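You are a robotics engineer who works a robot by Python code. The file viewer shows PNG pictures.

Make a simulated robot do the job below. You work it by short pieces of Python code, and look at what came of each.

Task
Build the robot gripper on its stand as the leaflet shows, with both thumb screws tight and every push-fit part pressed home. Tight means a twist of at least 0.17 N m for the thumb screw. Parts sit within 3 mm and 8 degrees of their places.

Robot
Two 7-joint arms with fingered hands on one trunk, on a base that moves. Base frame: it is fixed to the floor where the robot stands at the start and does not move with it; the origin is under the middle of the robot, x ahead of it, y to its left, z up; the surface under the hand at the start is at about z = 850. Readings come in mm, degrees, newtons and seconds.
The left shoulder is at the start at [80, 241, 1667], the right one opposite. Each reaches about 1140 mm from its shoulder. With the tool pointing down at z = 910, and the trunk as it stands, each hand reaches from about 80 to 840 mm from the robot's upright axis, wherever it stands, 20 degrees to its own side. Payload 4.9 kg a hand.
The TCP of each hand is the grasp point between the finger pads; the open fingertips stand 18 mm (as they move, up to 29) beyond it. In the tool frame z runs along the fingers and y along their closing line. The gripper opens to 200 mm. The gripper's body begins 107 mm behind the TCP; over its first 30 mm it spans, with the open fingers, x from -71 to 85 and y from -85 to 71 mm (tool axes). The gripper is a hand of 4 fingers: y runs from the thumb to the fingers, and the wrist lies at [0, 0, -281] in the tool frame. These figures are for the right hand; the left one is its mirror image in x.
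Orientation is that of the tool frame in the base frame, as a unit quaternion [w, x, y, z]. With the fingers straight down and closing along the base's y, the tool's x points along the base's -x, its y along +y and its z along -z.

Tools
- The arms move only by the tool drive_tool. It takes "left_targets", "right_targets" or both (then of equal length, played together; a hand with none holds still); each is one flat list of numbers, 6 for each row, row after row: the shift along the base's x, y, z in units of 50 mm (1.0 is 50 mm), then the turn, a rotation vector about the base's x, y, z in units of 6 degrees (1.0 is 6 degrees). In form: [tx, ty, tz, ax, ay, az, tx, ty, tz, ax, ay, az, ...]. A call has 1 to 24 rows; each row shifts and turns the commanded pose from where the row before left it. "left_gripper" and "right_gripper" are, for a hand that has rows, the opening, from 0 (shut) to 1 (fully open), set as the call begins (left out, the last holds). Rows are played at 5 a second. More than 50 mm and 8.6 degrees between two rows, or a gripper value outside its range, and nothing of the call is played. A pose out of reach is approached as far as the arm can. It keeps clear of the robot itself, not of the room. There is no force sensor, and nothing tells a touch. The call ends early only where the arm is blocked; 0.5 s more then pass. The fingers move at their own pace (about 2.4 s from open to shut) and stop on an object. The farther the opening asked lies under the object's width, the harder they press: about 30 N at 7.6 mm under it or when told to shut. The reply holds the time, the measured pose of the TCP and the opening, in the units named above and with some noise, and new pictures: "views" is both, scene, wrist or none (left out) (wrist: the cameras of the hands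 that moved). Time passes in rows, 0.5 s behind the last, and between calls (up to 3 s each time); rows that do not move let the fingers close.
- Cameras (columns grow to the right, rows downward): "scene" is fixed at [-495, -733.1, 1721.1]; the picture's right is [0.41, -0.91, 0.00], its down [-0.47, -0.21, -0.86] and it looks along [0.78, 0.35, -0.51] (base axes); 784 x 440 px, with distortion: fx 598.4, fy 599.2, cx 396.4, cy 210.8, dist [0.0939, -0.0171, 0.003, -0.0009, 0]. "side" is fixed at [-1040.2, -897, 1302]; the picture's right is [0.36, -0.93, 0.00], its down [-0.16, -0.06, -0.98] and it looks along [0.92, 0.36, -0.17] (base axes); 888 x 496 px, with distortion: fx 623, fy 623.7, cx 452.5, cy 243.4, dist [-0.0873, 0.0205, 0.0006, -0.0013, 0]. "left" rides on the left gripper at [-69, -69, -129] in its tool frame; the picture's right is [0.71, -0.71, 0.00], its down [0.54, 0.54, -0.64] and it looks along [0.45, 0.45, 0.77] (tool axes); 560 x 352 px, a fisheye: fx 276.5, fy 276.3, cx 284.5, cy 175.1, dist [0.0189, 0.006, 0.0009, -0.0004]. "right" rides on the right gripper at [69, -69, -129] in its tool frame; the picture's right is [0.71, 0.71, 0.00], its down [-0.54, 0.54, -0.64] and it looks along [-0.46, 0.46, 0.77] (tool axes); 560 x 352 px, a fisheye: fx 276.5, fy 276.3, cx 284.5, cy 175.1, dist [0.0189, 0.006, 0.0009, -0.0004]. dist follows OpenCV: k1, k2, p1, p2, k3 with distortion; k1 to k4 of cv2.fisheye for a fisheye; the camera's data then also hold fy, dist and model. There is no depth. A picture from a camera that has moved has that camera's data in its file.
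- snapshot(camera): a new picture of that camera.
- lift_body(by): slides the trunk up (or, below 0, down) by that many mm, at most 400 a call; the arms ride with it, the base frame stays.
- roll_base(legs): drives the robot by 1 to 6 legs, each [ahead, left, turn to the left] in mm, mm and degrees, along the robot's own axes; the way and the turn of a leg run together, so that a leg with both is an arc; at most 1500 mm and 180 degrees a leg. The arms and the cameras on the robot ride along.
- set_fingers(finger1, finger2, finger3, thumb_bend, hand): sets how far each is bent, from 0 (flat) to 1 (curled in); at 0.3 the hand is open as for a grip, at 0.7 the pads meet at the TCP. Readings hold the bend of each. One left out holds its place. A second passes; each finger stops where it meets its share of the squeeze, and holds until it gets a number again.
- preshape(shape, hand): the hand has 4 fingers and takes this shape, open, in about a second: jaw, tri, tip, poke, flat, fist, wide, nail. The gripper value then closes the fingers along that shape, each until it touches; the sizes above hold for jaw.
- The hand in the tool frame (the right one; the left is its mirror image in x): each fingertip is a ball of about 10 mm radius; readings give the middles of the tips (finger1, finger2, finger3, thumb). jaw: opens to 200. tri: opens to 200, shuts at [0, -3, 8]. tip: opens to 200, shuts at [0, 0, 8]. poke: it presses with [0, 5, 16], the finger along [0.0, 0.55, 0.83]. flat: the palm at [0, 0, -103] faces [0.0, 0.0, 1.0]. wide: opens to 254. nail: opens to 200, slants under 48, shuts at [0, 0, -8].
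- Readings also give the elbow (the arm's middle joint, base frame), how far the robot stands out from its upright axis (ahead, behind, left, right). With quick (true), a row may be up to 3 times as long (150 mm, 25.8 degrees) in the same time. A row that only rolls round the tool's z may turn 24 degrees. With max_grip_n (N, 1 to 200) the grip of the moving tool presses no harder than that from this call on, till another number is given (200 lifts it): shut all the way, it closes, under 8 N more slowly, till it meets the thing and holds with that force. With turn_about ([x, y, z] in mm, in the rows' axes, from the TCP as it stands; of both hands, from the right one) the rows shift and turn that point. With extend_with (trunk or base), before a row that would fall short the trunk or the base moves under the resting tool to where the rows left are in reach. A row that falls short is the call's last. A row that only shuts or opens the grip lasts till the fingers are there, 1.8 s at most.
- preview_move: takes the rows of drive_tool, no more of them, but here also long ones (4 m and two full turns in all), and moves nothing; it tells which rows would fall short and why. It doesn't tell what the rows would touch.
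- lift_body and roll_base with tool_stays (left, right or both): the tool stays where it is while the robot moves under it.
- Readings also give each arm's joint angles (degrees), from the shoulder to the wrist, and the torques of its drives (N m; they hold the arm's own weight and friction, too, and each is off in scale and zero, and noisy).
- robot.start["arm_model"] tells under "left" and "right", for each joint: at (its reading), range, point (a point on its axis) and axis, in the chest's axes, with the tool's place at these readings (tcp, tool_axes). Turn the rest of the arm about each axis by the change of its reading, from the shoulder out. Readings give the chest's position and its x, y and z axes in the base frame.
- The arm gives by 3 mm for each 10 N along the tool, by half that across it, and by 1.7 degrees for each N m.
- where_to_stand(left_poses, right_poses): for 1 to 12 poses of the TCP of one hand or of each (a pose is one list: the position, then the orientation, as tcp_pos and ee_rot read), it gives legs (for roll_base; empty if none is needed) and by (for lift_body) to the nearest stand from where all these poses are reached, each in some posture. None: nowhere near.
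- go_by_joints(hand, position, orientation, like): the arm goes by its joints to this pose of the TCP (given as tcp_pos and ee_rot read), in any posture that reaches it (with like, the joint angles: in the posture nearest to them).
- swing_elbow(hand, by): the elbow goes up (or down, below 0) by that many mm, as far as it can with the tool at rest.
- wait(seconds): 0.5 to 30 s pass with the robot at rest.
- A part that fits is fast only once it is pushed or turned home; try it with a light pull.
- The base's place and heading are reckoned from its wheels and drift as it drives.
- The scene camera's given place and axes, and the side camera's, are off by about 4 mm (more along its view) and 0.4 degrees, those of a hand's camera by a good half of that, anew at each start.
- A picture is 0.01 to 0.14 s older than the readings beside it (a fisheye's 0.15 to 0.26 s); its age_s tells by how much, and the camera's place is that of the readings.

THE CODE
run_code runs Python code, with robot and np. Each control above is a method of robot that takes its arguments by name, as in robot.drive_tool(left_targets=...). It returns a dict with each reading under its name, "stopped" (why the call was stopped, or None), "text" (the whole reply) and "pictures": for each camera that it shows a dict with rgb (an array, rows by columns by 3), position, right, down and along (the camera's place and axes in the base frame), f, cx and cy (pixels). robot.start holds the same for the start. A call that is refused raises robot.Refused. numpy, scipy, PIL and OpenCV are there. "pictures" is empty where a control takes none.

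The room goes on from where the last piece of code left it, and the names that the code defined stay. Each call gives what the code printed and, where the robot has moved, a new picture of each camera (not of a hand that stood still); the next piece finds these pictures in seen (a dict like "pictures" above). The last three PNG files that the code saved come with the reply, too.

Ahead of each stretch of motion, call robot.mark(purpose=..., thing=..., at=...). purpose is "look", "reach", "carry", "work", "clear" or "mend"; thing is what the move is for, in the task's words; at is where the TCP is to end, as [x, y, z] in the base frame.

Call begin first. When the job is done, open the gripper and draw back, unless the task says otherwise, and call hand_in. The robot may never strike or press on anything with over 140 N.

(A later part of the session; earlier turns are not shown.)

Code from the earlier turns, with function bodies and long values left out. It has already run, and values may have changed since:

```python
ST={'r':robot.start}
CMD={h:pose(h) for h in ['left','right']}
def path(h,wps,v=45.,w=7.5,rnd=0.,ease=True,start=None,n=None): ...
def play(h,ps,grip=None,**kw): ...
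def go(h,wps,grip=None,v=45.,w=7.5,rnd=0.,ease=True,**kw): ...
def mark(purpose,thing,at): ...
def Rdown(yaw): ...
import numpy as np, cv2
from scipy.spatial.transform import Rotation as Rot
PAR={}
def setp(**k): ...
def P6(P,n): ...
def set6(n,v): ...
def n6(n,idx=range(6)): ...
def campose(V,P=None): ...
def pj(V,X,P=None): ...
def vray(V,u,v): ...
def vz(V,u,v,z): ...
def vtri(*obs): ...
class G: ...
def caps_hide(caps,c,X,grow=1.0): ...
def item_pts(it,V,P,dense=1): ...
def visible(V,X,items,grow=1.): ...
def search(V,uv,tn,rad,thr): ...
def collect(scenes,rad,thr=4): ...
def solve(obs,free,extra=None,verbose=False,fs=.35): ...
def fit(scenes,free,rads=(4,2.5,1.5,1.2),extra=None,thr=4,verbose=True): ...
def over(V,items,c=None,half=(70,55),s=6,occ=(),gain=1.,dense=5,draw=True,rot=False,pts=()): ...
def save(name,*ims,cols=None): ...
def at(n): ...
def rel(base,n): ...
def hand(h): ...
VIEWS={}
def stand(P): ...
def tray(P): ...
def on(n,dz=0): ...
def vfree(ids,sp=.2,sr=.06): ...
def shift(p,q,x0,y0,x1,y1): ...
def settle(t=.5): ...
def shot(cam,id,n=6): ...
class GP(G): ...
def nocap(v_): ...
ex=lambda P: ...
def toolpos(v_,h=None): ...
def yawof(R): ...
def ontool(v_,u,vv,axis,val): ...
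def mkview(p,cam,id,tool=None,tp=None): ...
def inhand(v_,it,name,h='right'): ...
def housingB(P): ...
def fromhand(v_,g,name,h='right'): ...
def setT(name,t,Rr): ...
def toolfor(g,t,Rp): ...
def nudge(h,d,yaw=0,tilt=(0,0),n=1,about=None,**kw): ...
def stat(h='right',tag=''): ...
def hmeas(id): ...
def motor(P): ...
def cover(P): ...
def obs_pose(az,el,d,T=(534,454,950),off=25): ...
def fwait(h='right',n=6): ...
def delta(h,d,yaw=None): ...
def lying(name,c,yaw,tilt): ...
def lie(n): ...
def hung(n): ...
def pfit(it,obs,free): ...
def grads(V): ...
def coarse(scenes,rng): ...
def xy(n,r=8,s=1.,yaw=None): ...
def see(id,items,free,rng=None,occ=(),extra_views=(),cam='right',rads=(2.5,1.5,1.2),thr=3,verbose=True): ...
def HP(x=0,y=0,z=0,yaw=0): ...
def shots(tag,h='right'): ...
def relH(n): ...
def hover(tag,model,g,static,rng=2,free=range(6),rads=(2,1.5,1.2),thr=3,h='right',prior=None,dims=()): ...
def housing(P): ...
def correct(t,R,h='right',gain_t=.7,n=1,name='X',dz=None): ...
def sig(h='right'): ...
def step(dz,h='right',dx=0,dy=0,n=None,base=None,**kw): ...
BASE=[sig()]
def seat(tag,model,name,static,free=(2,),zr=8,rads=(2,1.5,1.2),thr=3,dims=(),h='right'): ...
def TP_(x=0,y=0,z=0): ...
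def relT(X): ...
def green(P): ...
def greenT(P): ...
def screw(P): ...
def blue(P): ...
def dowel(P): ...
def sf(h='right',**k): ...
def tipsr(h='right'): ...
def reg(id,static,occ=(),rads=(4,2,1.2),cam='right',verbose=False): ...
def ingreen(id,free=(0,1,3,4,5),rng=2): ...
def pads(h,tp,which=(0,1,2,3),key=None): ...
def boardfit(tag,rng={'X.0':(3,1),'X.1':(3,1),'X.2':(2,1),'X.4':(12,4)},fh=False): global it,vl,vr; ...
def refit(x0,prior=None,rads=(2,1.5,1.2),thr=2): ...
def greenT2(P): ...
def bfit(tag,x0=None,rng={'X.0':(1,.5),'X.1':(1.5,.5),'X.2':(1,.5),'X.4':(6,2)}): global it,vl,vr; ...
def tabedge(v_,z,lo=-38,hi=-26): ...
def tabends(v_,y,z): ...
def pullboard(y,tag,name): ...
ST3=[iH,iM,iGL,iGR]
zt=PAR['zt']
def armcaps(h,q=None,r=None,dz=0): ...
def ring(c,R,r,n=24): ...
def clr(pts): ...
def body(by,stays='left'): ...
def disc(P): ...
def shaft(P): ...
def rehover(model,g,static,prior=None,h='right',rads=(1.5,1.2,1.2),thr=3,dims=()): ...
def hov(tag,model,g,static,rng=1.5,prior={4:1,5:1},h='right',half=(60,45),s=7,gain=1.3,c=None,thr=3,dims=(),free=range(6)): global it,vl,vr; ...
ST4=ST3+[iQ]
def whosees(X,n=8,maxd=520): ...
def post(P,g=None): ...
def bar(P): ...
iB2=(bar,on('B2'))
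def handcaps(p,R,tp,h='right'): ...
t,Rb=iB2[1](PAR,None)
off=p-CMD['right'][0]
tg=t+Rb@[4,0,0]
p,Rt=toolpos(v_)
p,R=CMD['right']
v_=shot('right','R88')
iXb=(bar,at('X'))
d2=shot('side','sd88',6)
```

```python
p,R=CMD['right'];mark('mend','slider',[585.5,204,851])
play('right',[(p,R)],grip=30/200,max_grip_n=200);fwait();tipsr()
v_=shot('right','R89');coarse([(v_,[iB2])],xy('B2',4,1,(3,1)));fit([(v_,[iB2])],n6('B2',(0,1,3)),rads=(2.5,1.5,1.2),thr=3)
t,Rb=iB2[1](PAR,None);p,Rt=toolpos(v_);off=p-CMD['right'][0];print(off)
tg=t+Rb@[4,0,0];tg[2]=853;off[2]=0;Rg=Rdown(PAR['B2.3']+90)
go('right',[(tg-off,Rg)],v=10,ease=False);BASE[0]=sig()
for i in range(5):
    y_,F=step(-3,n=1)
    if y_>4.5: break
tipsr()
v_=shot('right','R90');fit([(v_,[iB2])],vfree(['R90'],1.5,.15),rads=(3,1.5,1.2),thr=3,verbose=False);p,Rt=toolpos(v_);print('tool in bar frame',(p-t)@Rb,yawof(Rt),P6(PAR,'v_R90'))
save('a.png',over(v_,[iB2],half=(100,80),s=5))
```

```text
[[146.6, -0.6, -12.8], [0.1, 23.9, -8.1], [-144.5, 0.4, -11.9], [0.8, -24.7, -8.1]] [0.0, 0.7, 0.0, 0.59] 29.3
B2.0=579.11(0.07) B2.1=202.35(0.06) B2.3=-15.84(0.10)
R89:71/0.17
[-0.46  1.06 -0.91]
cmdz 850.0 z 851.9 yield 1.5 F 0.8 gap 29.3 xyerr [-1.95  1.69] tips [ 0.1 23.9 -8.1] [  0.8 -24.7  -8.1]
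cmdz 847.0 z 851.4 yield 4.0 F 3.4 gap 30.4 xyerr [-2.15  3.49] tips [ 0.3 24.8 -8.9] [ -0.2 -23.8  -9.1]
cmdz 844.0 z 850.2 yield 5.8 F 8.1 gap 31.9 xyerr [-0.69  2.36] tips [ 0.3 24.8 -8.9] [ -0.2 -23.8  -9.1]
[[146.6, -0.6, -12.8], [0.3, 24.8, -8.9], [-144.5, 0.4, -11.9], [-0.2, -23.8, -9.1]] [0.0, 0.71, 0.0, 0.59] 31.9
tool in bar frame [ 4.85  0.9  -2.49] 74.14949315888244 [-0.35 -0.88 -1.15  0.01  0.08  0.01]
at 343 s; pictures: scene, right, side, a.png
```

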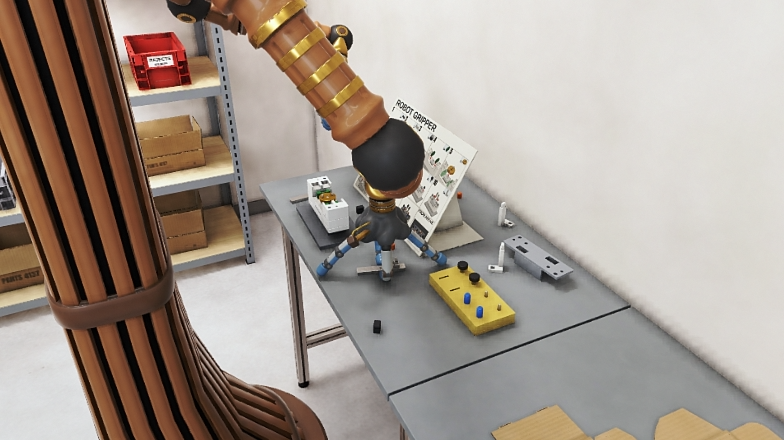

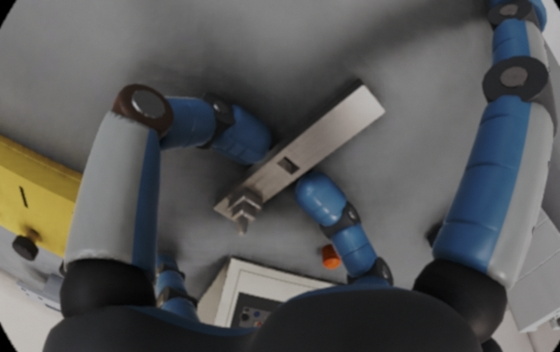

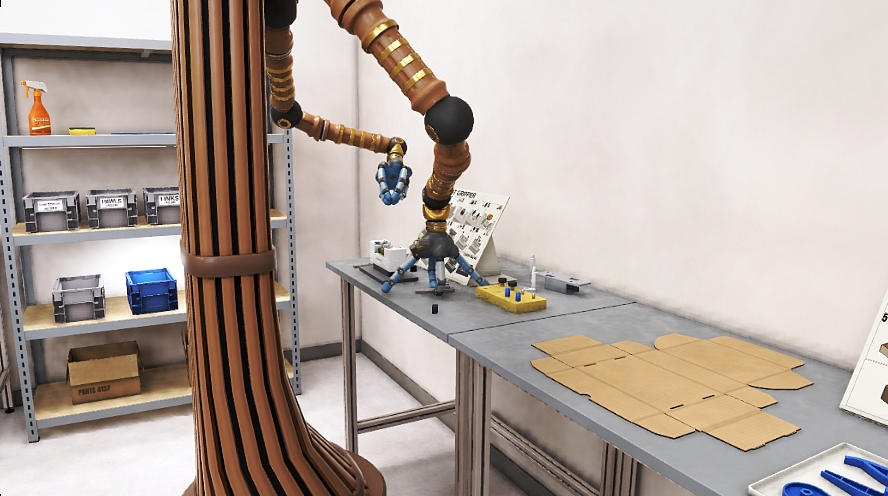

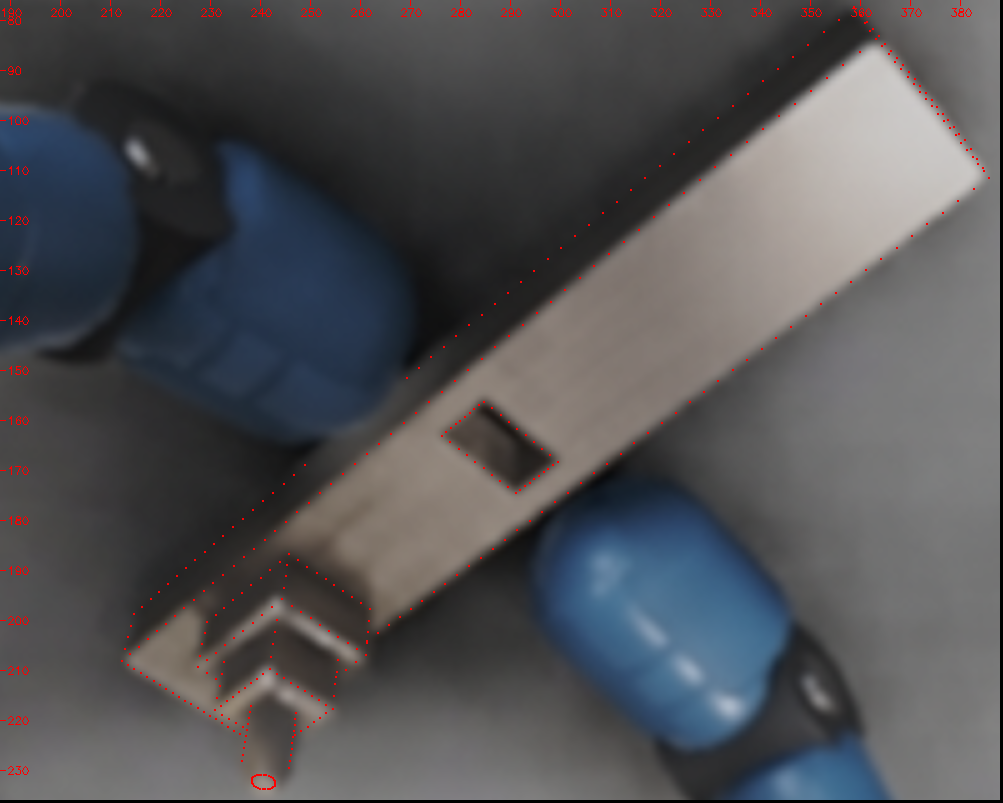

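```python
p,R=CMD['right']
play('right',[(p,R)],grip=0,max_grip_n=4);fwait();tipsr();stat();print(np.array(sig())-BASE[0])
v_=shot('right','R91');fit([(v_,[iB2])],vfree(['R91'],1.5,.15),rads=(3,1.5,1.2),thr=3,verbose=False);p,Rt=toolpos(v_);print('tool in bar frame',(p-t)@Rb,yawof(Rt))
save('a.png',over(v_,[iB2],half=(100,80),s=5))
```

```text
[[141.1, -0.4, -9.6], [0.4, 18.1, -9.7], [-139.9, -0.6, -8.0], [-0.1, -17.8, -10.1]] [0.0, 0.73, 0.0, 0.61] 22.6
 t 345.6 cmd [583.42 200.2  844.  ] err [-0.32  3.33  5.1 ] rot [ 0.1 -0.3  0. ] gap 22.6 tq [ 0.5  16.51  6.49  1.88 -0.21 -0.12 -0.29]
[ 4.7  -7.03]
tool in bar frame [ 5.28  0.35 -3.16] 74.08974025101503
at 346 s; pictures: scene, right, side, a.png
```

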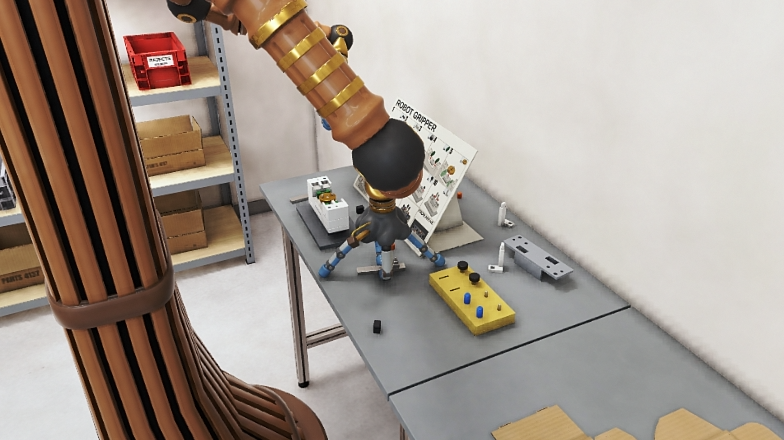

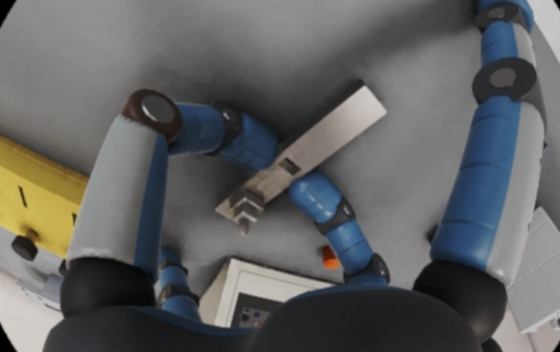

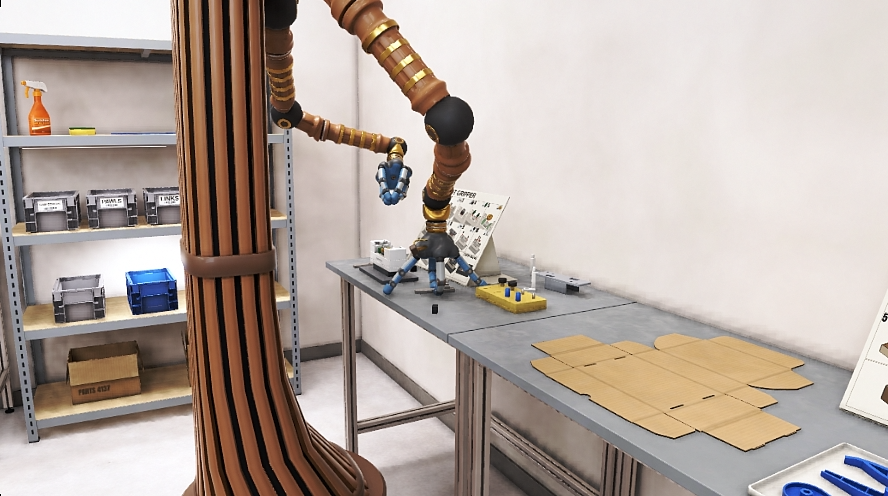

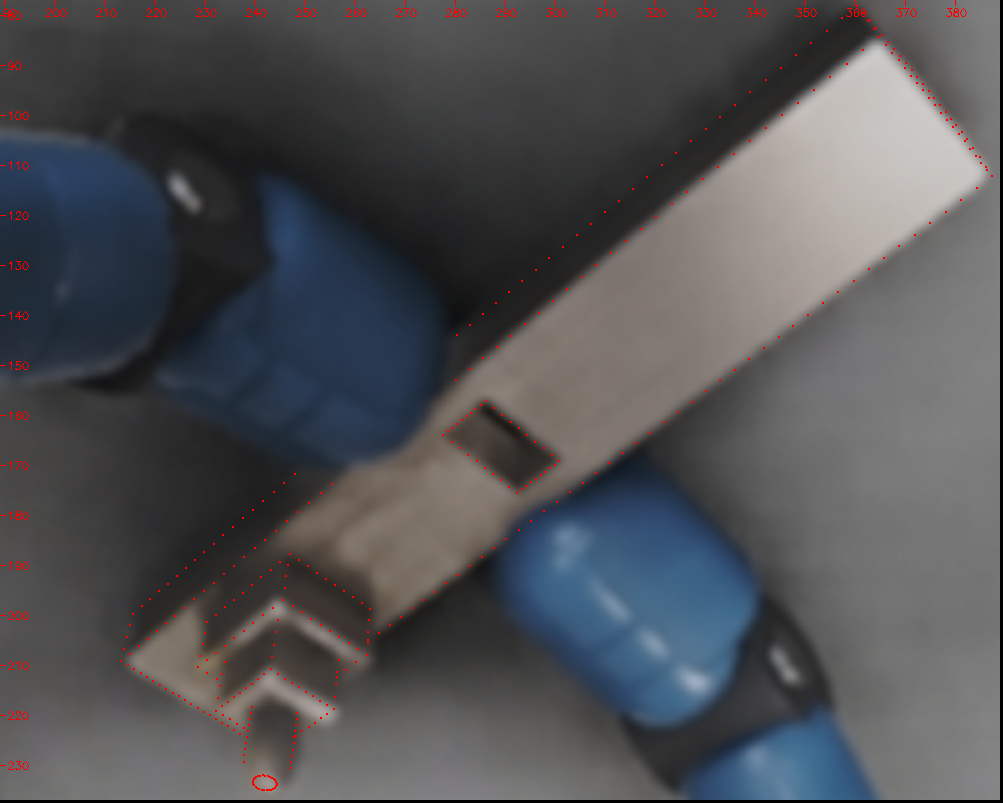

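```python
p,R=CMD['right'];mark('carry','slider',HP(13.5,-4,60)[0])
play('right',[(p+[0,0,6],R),(p+[0,0,14],R),(p+[0,0,22],R),(p+[0,0,30],R)]);fwait();tipsr();stat()
v_=shot('right','R92');set6('gB',[0,5,0,-90,0,0]);fromhand(v_,'gB','X')
coarse([(v_,[iXb])],{**xy('X',3,1),'X.2':(21,1.5)});fit([(v_,[iXb])],n6('X'),rads=(2.5,1.5,1.2),thr=3);inhand(v_,iXb,'gB')
d2=shot('side','sd92',6)
save('a.png',over(v_,[iXb],half=(100,80),s=5),over(d2,[iXb],half=(30,30),s=12,draw=False))
```

```text
[[126.7, -0.4, 0.7], [-0.2, 8.0, -7.5], [-132.1, -0.3, -1.6], [0.0, -7.1, -8.0]] [0.18, 0.75, 0.13, 0.65] 0.2
 t 349.0 cmd [583.42 200.2  874.  ] err [0.15 1.37 1.5 ] rot [ 0.  -0.1  0. ] gap 0.2 tq [ 0.78 18.46  8.75  4.35 -0.3  -0.16 -0.28]
X.0=579.21(0.16) X.1=203.17(0.22) X.2=850.41(0.32) X.3=-15.78(0.21) X.4=-0.29(0.55) X.5=-0.21(0.46)
R92:58/0.20
gB [  0.29   5.16 -23.31 -89.93  -0.19   0.39]
at 349 s; pictures: scene, right, side, a.png
```

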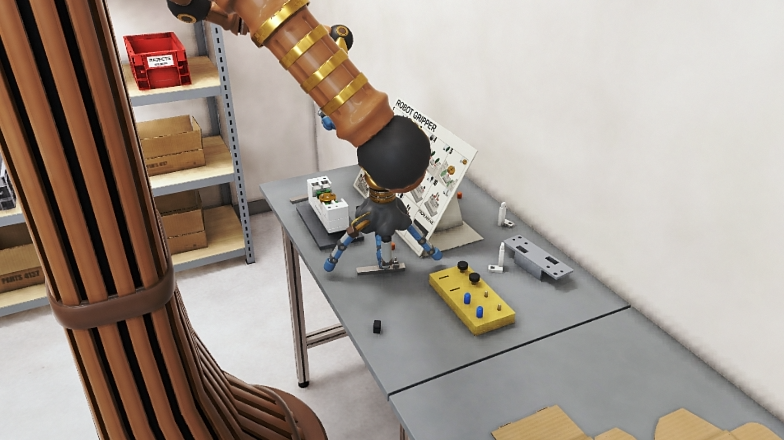

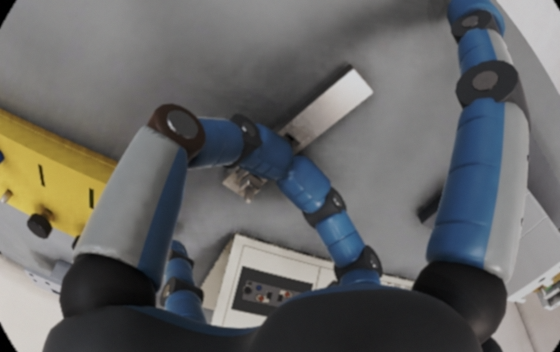

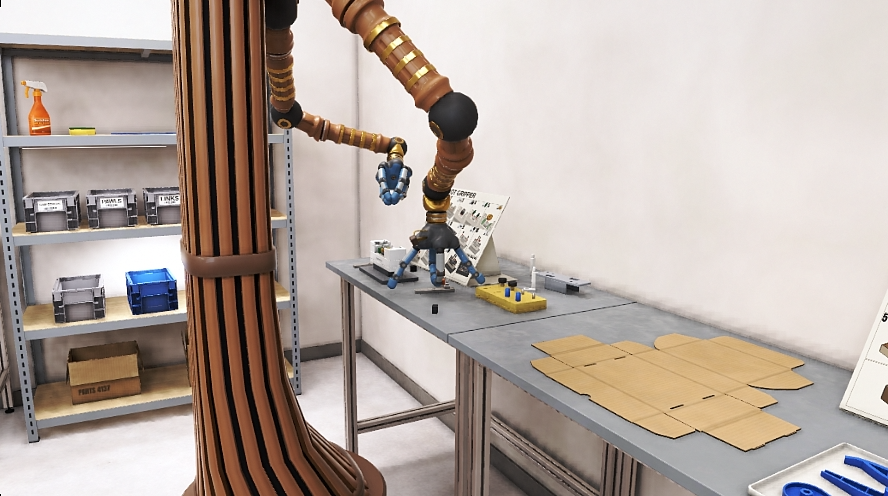

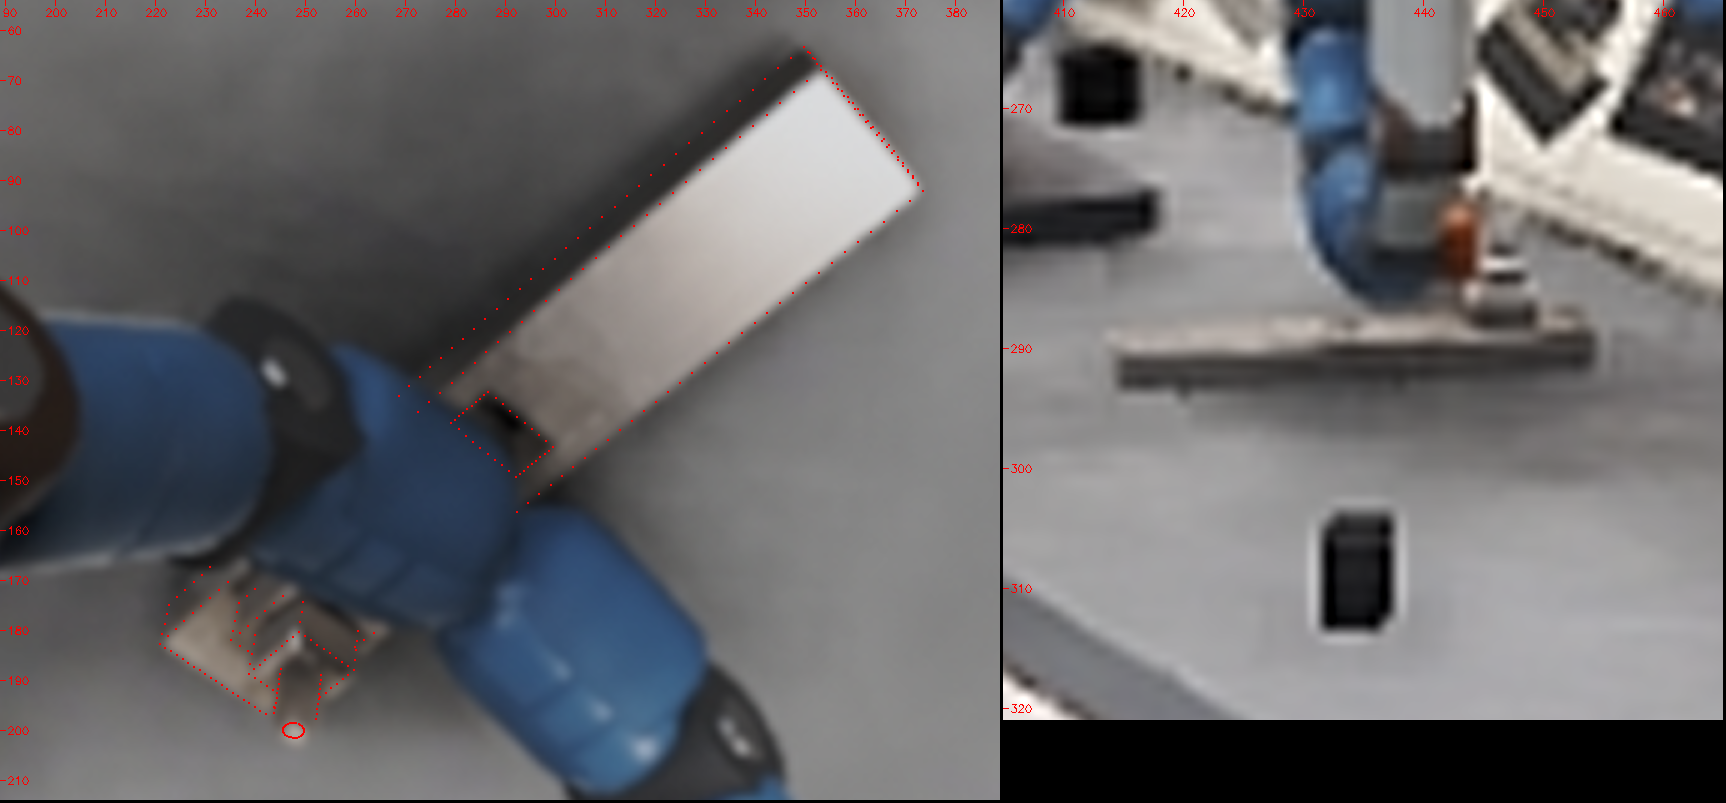

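```python
p,R=CMD['right'];mark('mend','slider',[583,201,850])
play('right',[(p,R)],grip=29/200,max_grip_n=200);fwait();tipsr()
v_=shot('right','R93');coarse([(v_,[iB2])],xy('B2',4,1,(3,1)));fit([(v_,[iB2])],n6('B2',(0,1,3)),rads=(2.5,1.5,1.2),thr=3)
t,Rb=iB2[1](PAR,None);p,Rt=toolpos(v_);off=p-CMD['right'][0];print(off)
tg=t+Rb@[3.3,-.7,0];tg[2]=853;off[2]=0;Rg=Rdown(PAR['B2.3']+90)
go('right',[(tg-off,Rg)],v=10,ease=False);BASE[0]=sig();step(-9,n=2)
p,R=CMD['right'];play('right',[(p,R)],grip=0,max_grip_n=12);fwait();tipsr();print(np.array(sig())-BASE[0])
def inbar(id,zr=9):
    v_=shot('right',id);fromhand(v_,'gB','X');PAR['X.2']=max(PAR['X.2'],zt)
    coarse([(v_,[iXb])],{**xy('X',2,1),'X.2':(zr,1.5)});fit([(v_,[iXb])],n6('X'),rads=(2.5,1.5,1.2),thr=3,verbose=False);print('X',P6(PAR,'X'));inhand(v_,iXb,'gB');return v_
set6('gB',[0,4,2,-90,0,0]);v_=inbar('R94',3)
save('a.png',over(v_,[iXb],half=(100,80),s=5))
```

```text
[[145.9, -0.3, -13.2], [0.8, 23.6, -8.0], [-146.4, -0.1, -13.1], [0.1, -24.0, -7.5]] [0.0, 0.7, 0.0, 0.59] 28.3
B2.0=578.91(0.08) B2.1=203.00(0.06) B2.3=-15.51(0.10)
R93:67/0.21
[ 0.63  1.24 -0.28]
cmdz 844.0 z 849.9 yield 5.3 F 7.6 gap 30.5 xyerr [-0.35  3.58] tips [ 0.1 23.2 -9.9] [ -0.6 -22.8 -10.1]
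[[140.0, -0.4, -9.3], [0.0, 17.4, -10.5], [-139.7, -0.8, -9.2], [-0.1, -16.2, -10.5]] [0.0, 0.73, 0.0, 0.61] 19.9
[ 5.5  -6.17]
X [577.72 203.39 850.86 -15.4    0.27  -0.5 ]
gB [ -0.04   3.06   3.15 -90.09  -0.38  -0.32]
at 356 s; pictures: scene, right, side, a.png
```

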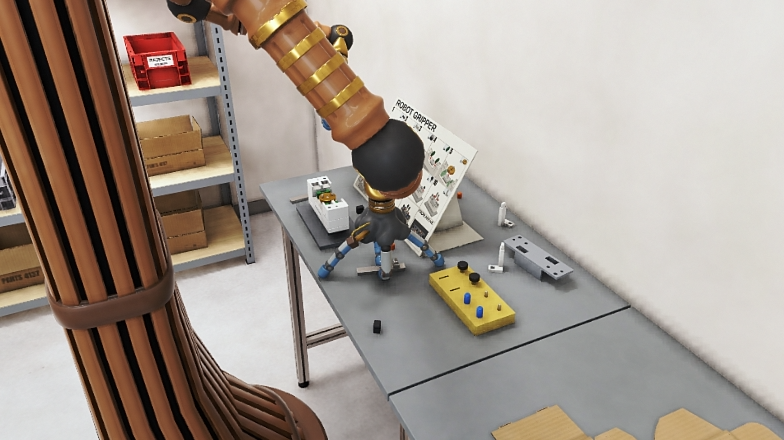

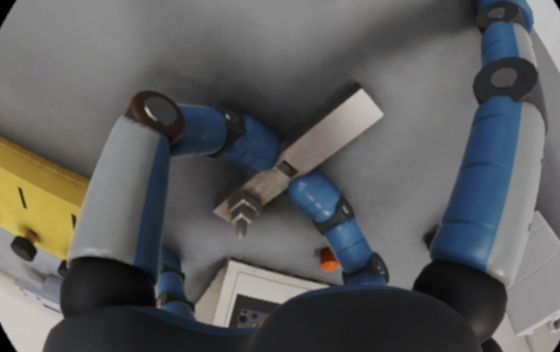

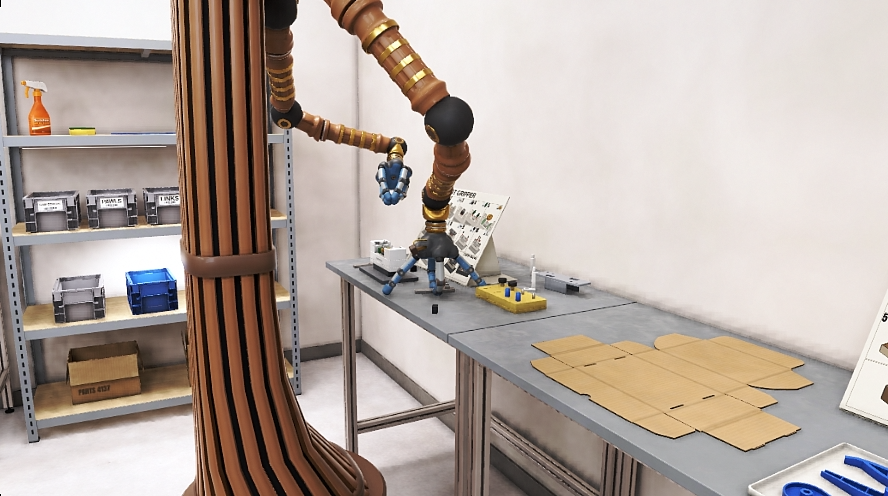

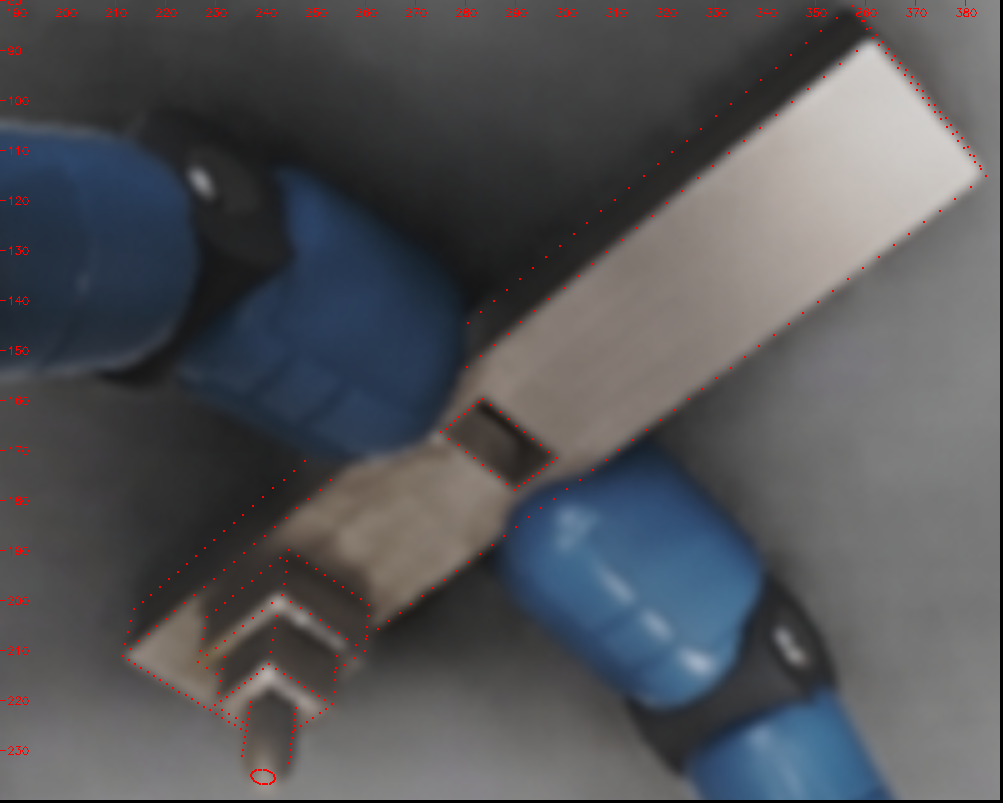

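```python
mark('carry','slider',HP(13.5,-4,60)[0])
for i in range(4):
    step(4,n=2);tipsr();v_=inbar('R95%d'%i,4.5)
    tp=np.array(ST['r']['right_fingertips'])
    if tp[1,1]-tp[3,1]<30.5: break
save('a.png',over(v_,[iXb],half=(100,80),s=5))
```

```text
cmdz 848.0 z 851.0 yield 2.4 F 2.2 gap 18.2 xyerr [-0.32  1.52] tips [ -0.2  16.2 -10.1] [ -0.1 -16.2 -10.5]
[[137.4, -0.2, -7.3], [-0.2, 16.2, -10.1], [-137.5, -0.8, -6.4], [-0.1, -16.2, -10.5]] [0.1, 0.73, 0.1, 0.61] 18.2
X [578.72 202.47 852.63 -15.48   0.16   0.21]
gB [ -0.37   3.2    2.26 -90.1    0.34  -0.05]
cmdz 852.0 z 854.9 yield 2.3 F 2.3 gap 16.6 xyerr [-0.94  4.13] tips [ 0.3 15.7 -9. ] [  0.1 -17.8  -8.9]
[[133.6, -0.1, -2.6], [0.3, 15.7, -9.0], [-133.7, 0.1, -4.7], [0.1, -17.8, -8.9]] [0.14, 0.73, 0.14, 0.61] 16.6
X [578.51 202.9  855.53 -15.38  -0.4    2.38]
gB [ -0.61   3.54   1.99 -90.     2.17   1.15]
cmdz 856.0 z 857.9 yield 1.3 F 2.2 gap 16.2 xyerr [-0.8   2.55] tips [ 0.3 15.7 -9. ] [  0.1 -17.8  -8.9]
[[128.0, -0.1, -0.1], [0.3, 15.7, -9.0], [-127.9, 0.1, 0.4], [0.1, -17.8, -8.9]] [0.17, 0.73, 0.18, 0.62] 16.2
X [577.77 203.38 858.91 -15.23   0.45   2.74]
gB [ -0.46   3.7    1.81 -89.8    2.79   0.35]
cmdz 860.0 z 860.6 yield 0.0 F 1.6 gap 16.2 xyerr [-0.17  3.21] tips [ 0.3 15.7 -9. ] [  0.1 -17.8  -8.9]
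[[123.3, 0.8, 2.4], [0.3, 15.7, -9.0], [-121.5, 0.3, 4.6], [0.1, -17.8, -8.9]] [0.21, 0.73, 0.22, 0.62] 16.2
X [578.83 202.13 862.65 -15.19   0.23   2.39]
gB [ -0.44   3.68   1.75 -89.81   2.58   0.37]
at 359 s; pictures: scene, right, side, a.png
```

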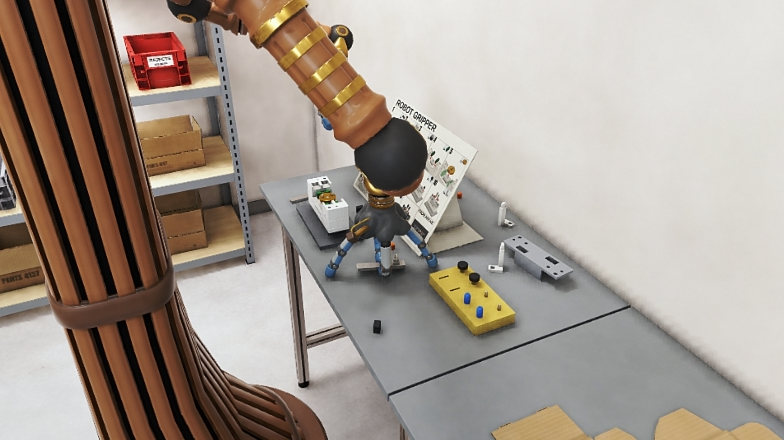

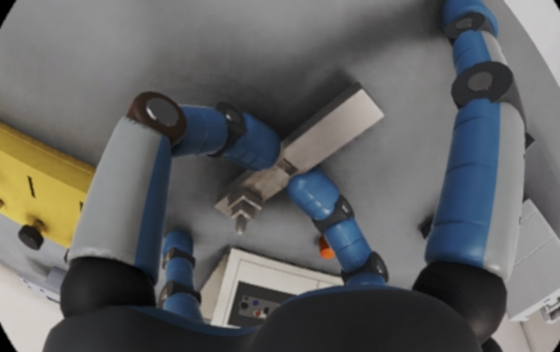

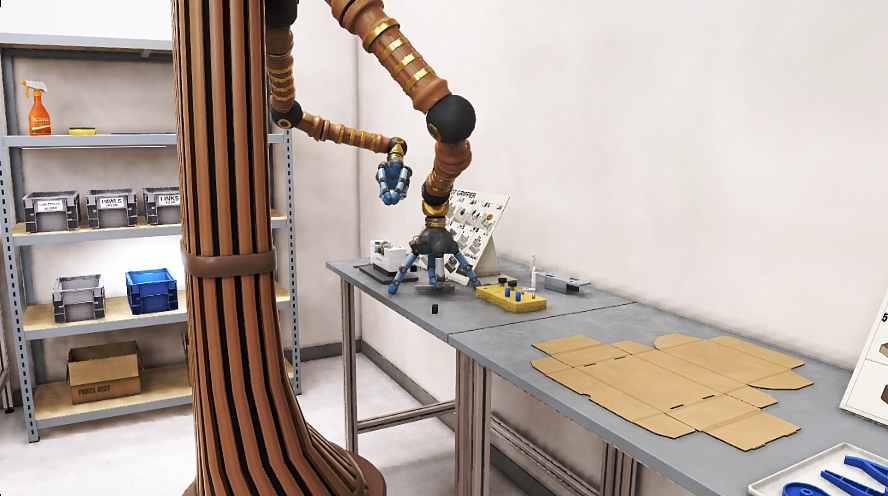

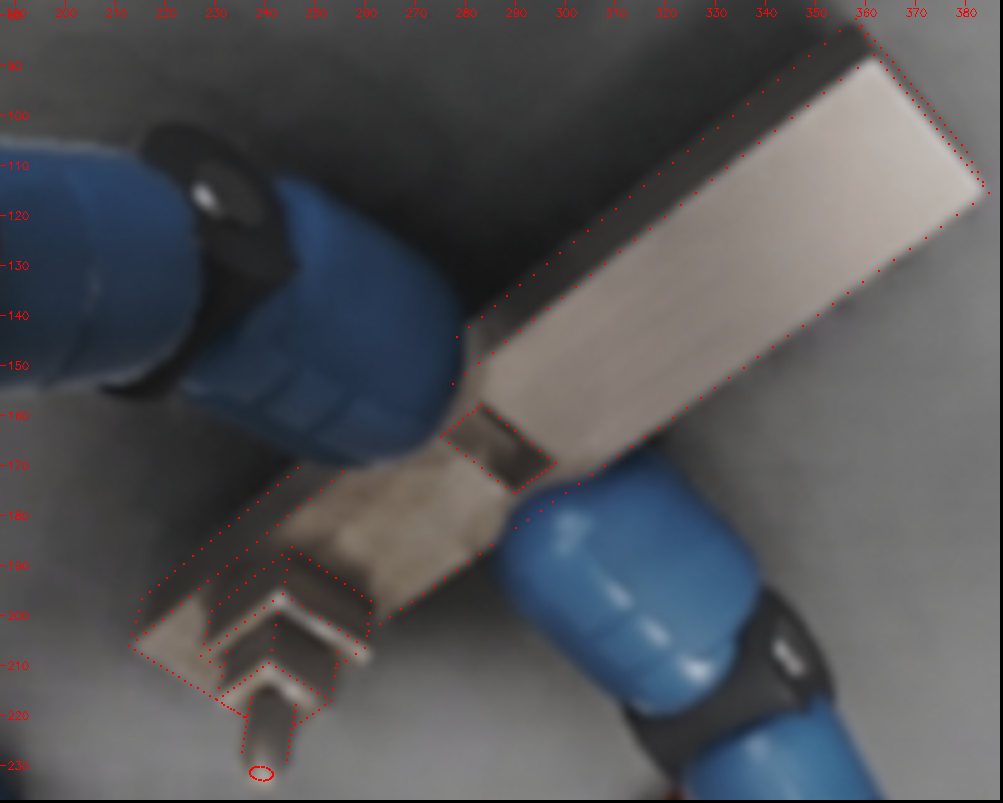

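```python
p,R=CMD['right']
go('right',[(p+[0,0,25],R)],v=10,ease=False);settle();v_=inbar('R96',1.5);tipsr()
assert P6(PAR,'gB')[2]>0
t,Rp=HP(13.55,0,75,-90);pT,RT=toolfor('gB',t,Rp);print(pT,yawof(RT),np.degrees(Rot.from_matrix(RT@Rdown(yawof(RT)).T).as_rotvec()))
pT=pT-[-1,2.5,0]
go('right',[([583,215,960],Rdown(66)),([565,340,1000],Rdown(25)),(pT+[2,-10,36],RT),(pT,RT)],v=30,w=6,rnd=.9);settle();tipsr();stat()
hov('97',bar,'gB',ST4,rng=2,prior={4:2,5:2},half=(105,80),s=4,c=HP(13,0,72)[0])
```

```text
X [577.05 202.6  886.68 -15.16   0.2    3.1 ]
gB [ -0.53   3.72   1.83 -89.73   3.     0.63]
[[116.0, -0.1, 6.1], [0.3, 15.7, -9.0], [-115.1, -0.9, 6.5], [0.1, -17.8, -8.9]] [0.25, 0.73, 0.26, 0.62] 16.2
[548.11 450.19 957.44] -0.9047583941784155 [-3.01 -0.59 -0.02]
[[116.0, -0.1, 6.1], [0.3, 15.7, -9.0], [-115.1, -0.9, 6.5], [0.1, -17.8, -8.9]] [0.26, 0.73, 0.26, 0.62] 16.2
 t 364.9 cmd [549.11 447.69 957.44] err [-3.06  3.32  2.76] rot [-0.2  0.2 -0. ] gap 16.2 tq [ 0.73 17.89  6.63  7.29 -0.28 -0.24 -0.3 ]
gB [ -0.89   4.23   1.99 -89.69   4.28   1.57]
rel [ 13.38   1.22  75.45 -89.28   0.95   1.19] tool-cmd [-0.76  3.19  0.34] {}
at 365 s; pictures: scene, right, side, a.png
```

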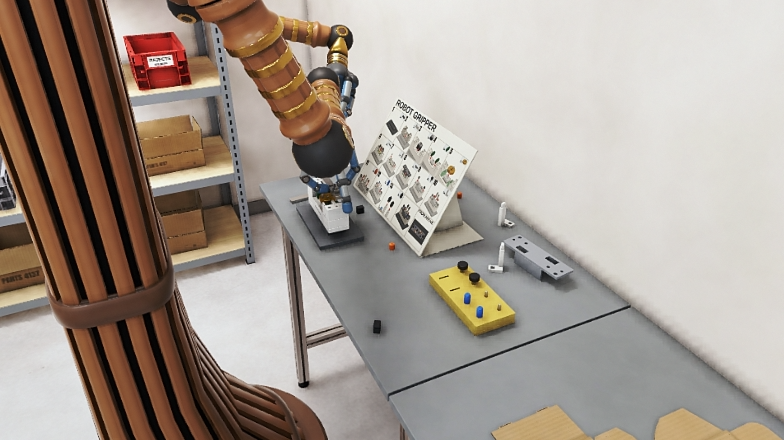

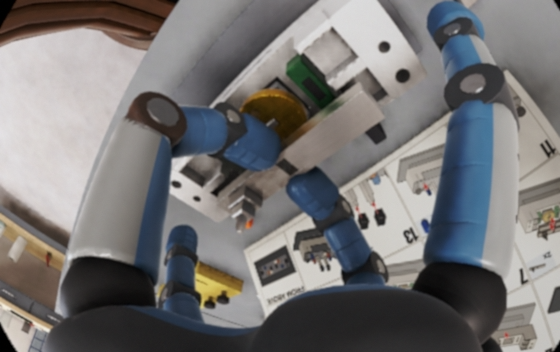

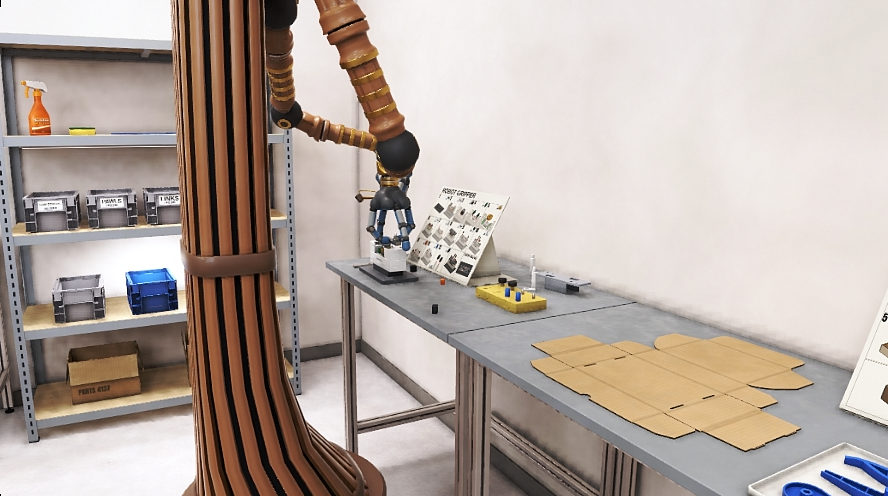

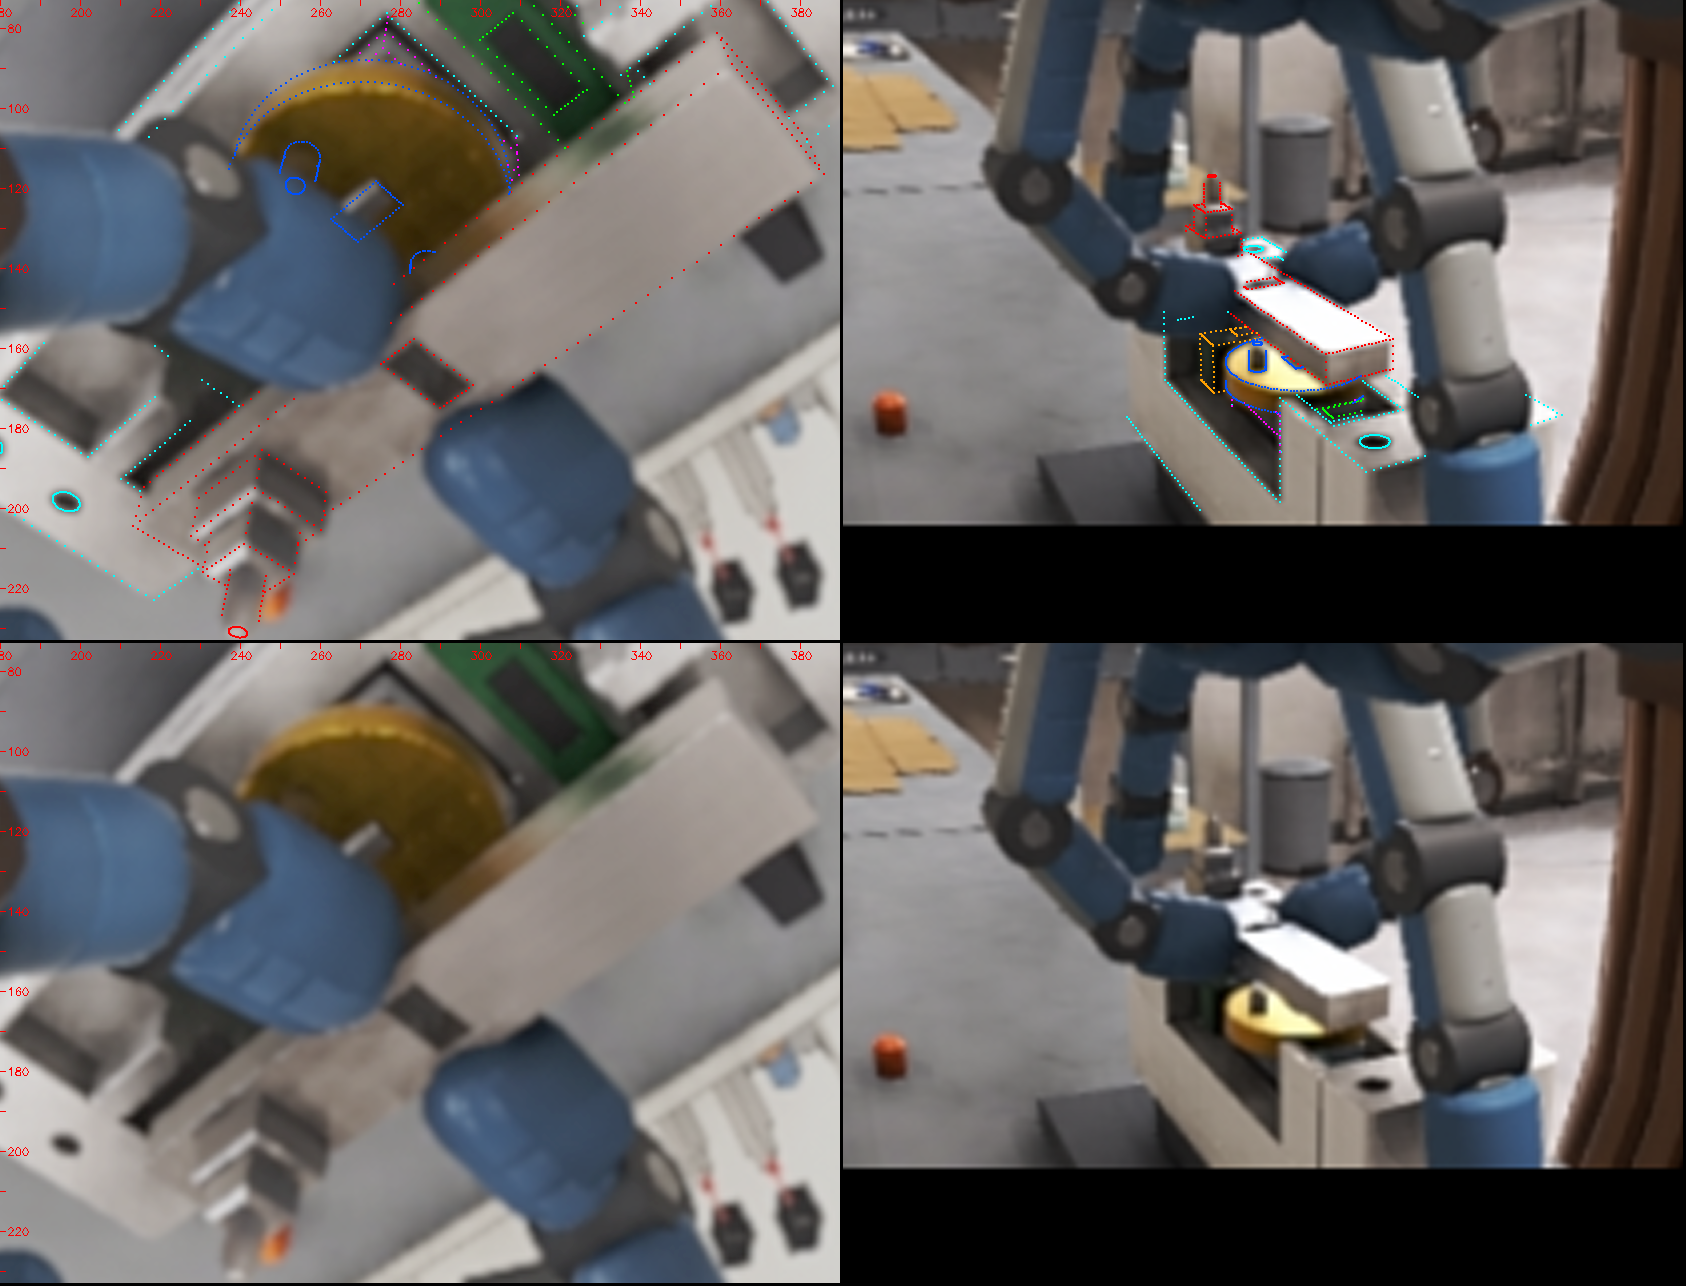

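```python
t,R=HP(13.58,-.6,69.8,-90);wp=correct(t,R,gain_t=.8)
play('right',path('right',[wp],n=2,ease=False));settle();stat()
hov('98',bar,'gB',ST4,rng=1.5,prior={4:2,5:2},half=(105,80),s=4,c=HP(13,0,72)[0],dims=['rw','rt'])
```

```text
corr [ 0.18 -1.82 -5.65] [-0.97 -1.17 -0.72]
 t 366.3 cmd [549.23 445.82 951.92] err [-0.72  3.34  1.68] rot [-0.2 -0.2 -0.1] gap 16.2 tq [ 1.14 17.99  6.63  6.89 -0.33 -0.31 -0.28]
gB [ -0.41   4.03   0.76 -89.69   4.19   0.81]
rel [ 14.42  -1.8   68.37 -90.04   0.24  -0.9 ] tool-cmd [-0.4   2.29  0.04] {'rw': 9.76, 'rt': 9.47}
at 366 s; pictures: scene, right, side, a.png
```

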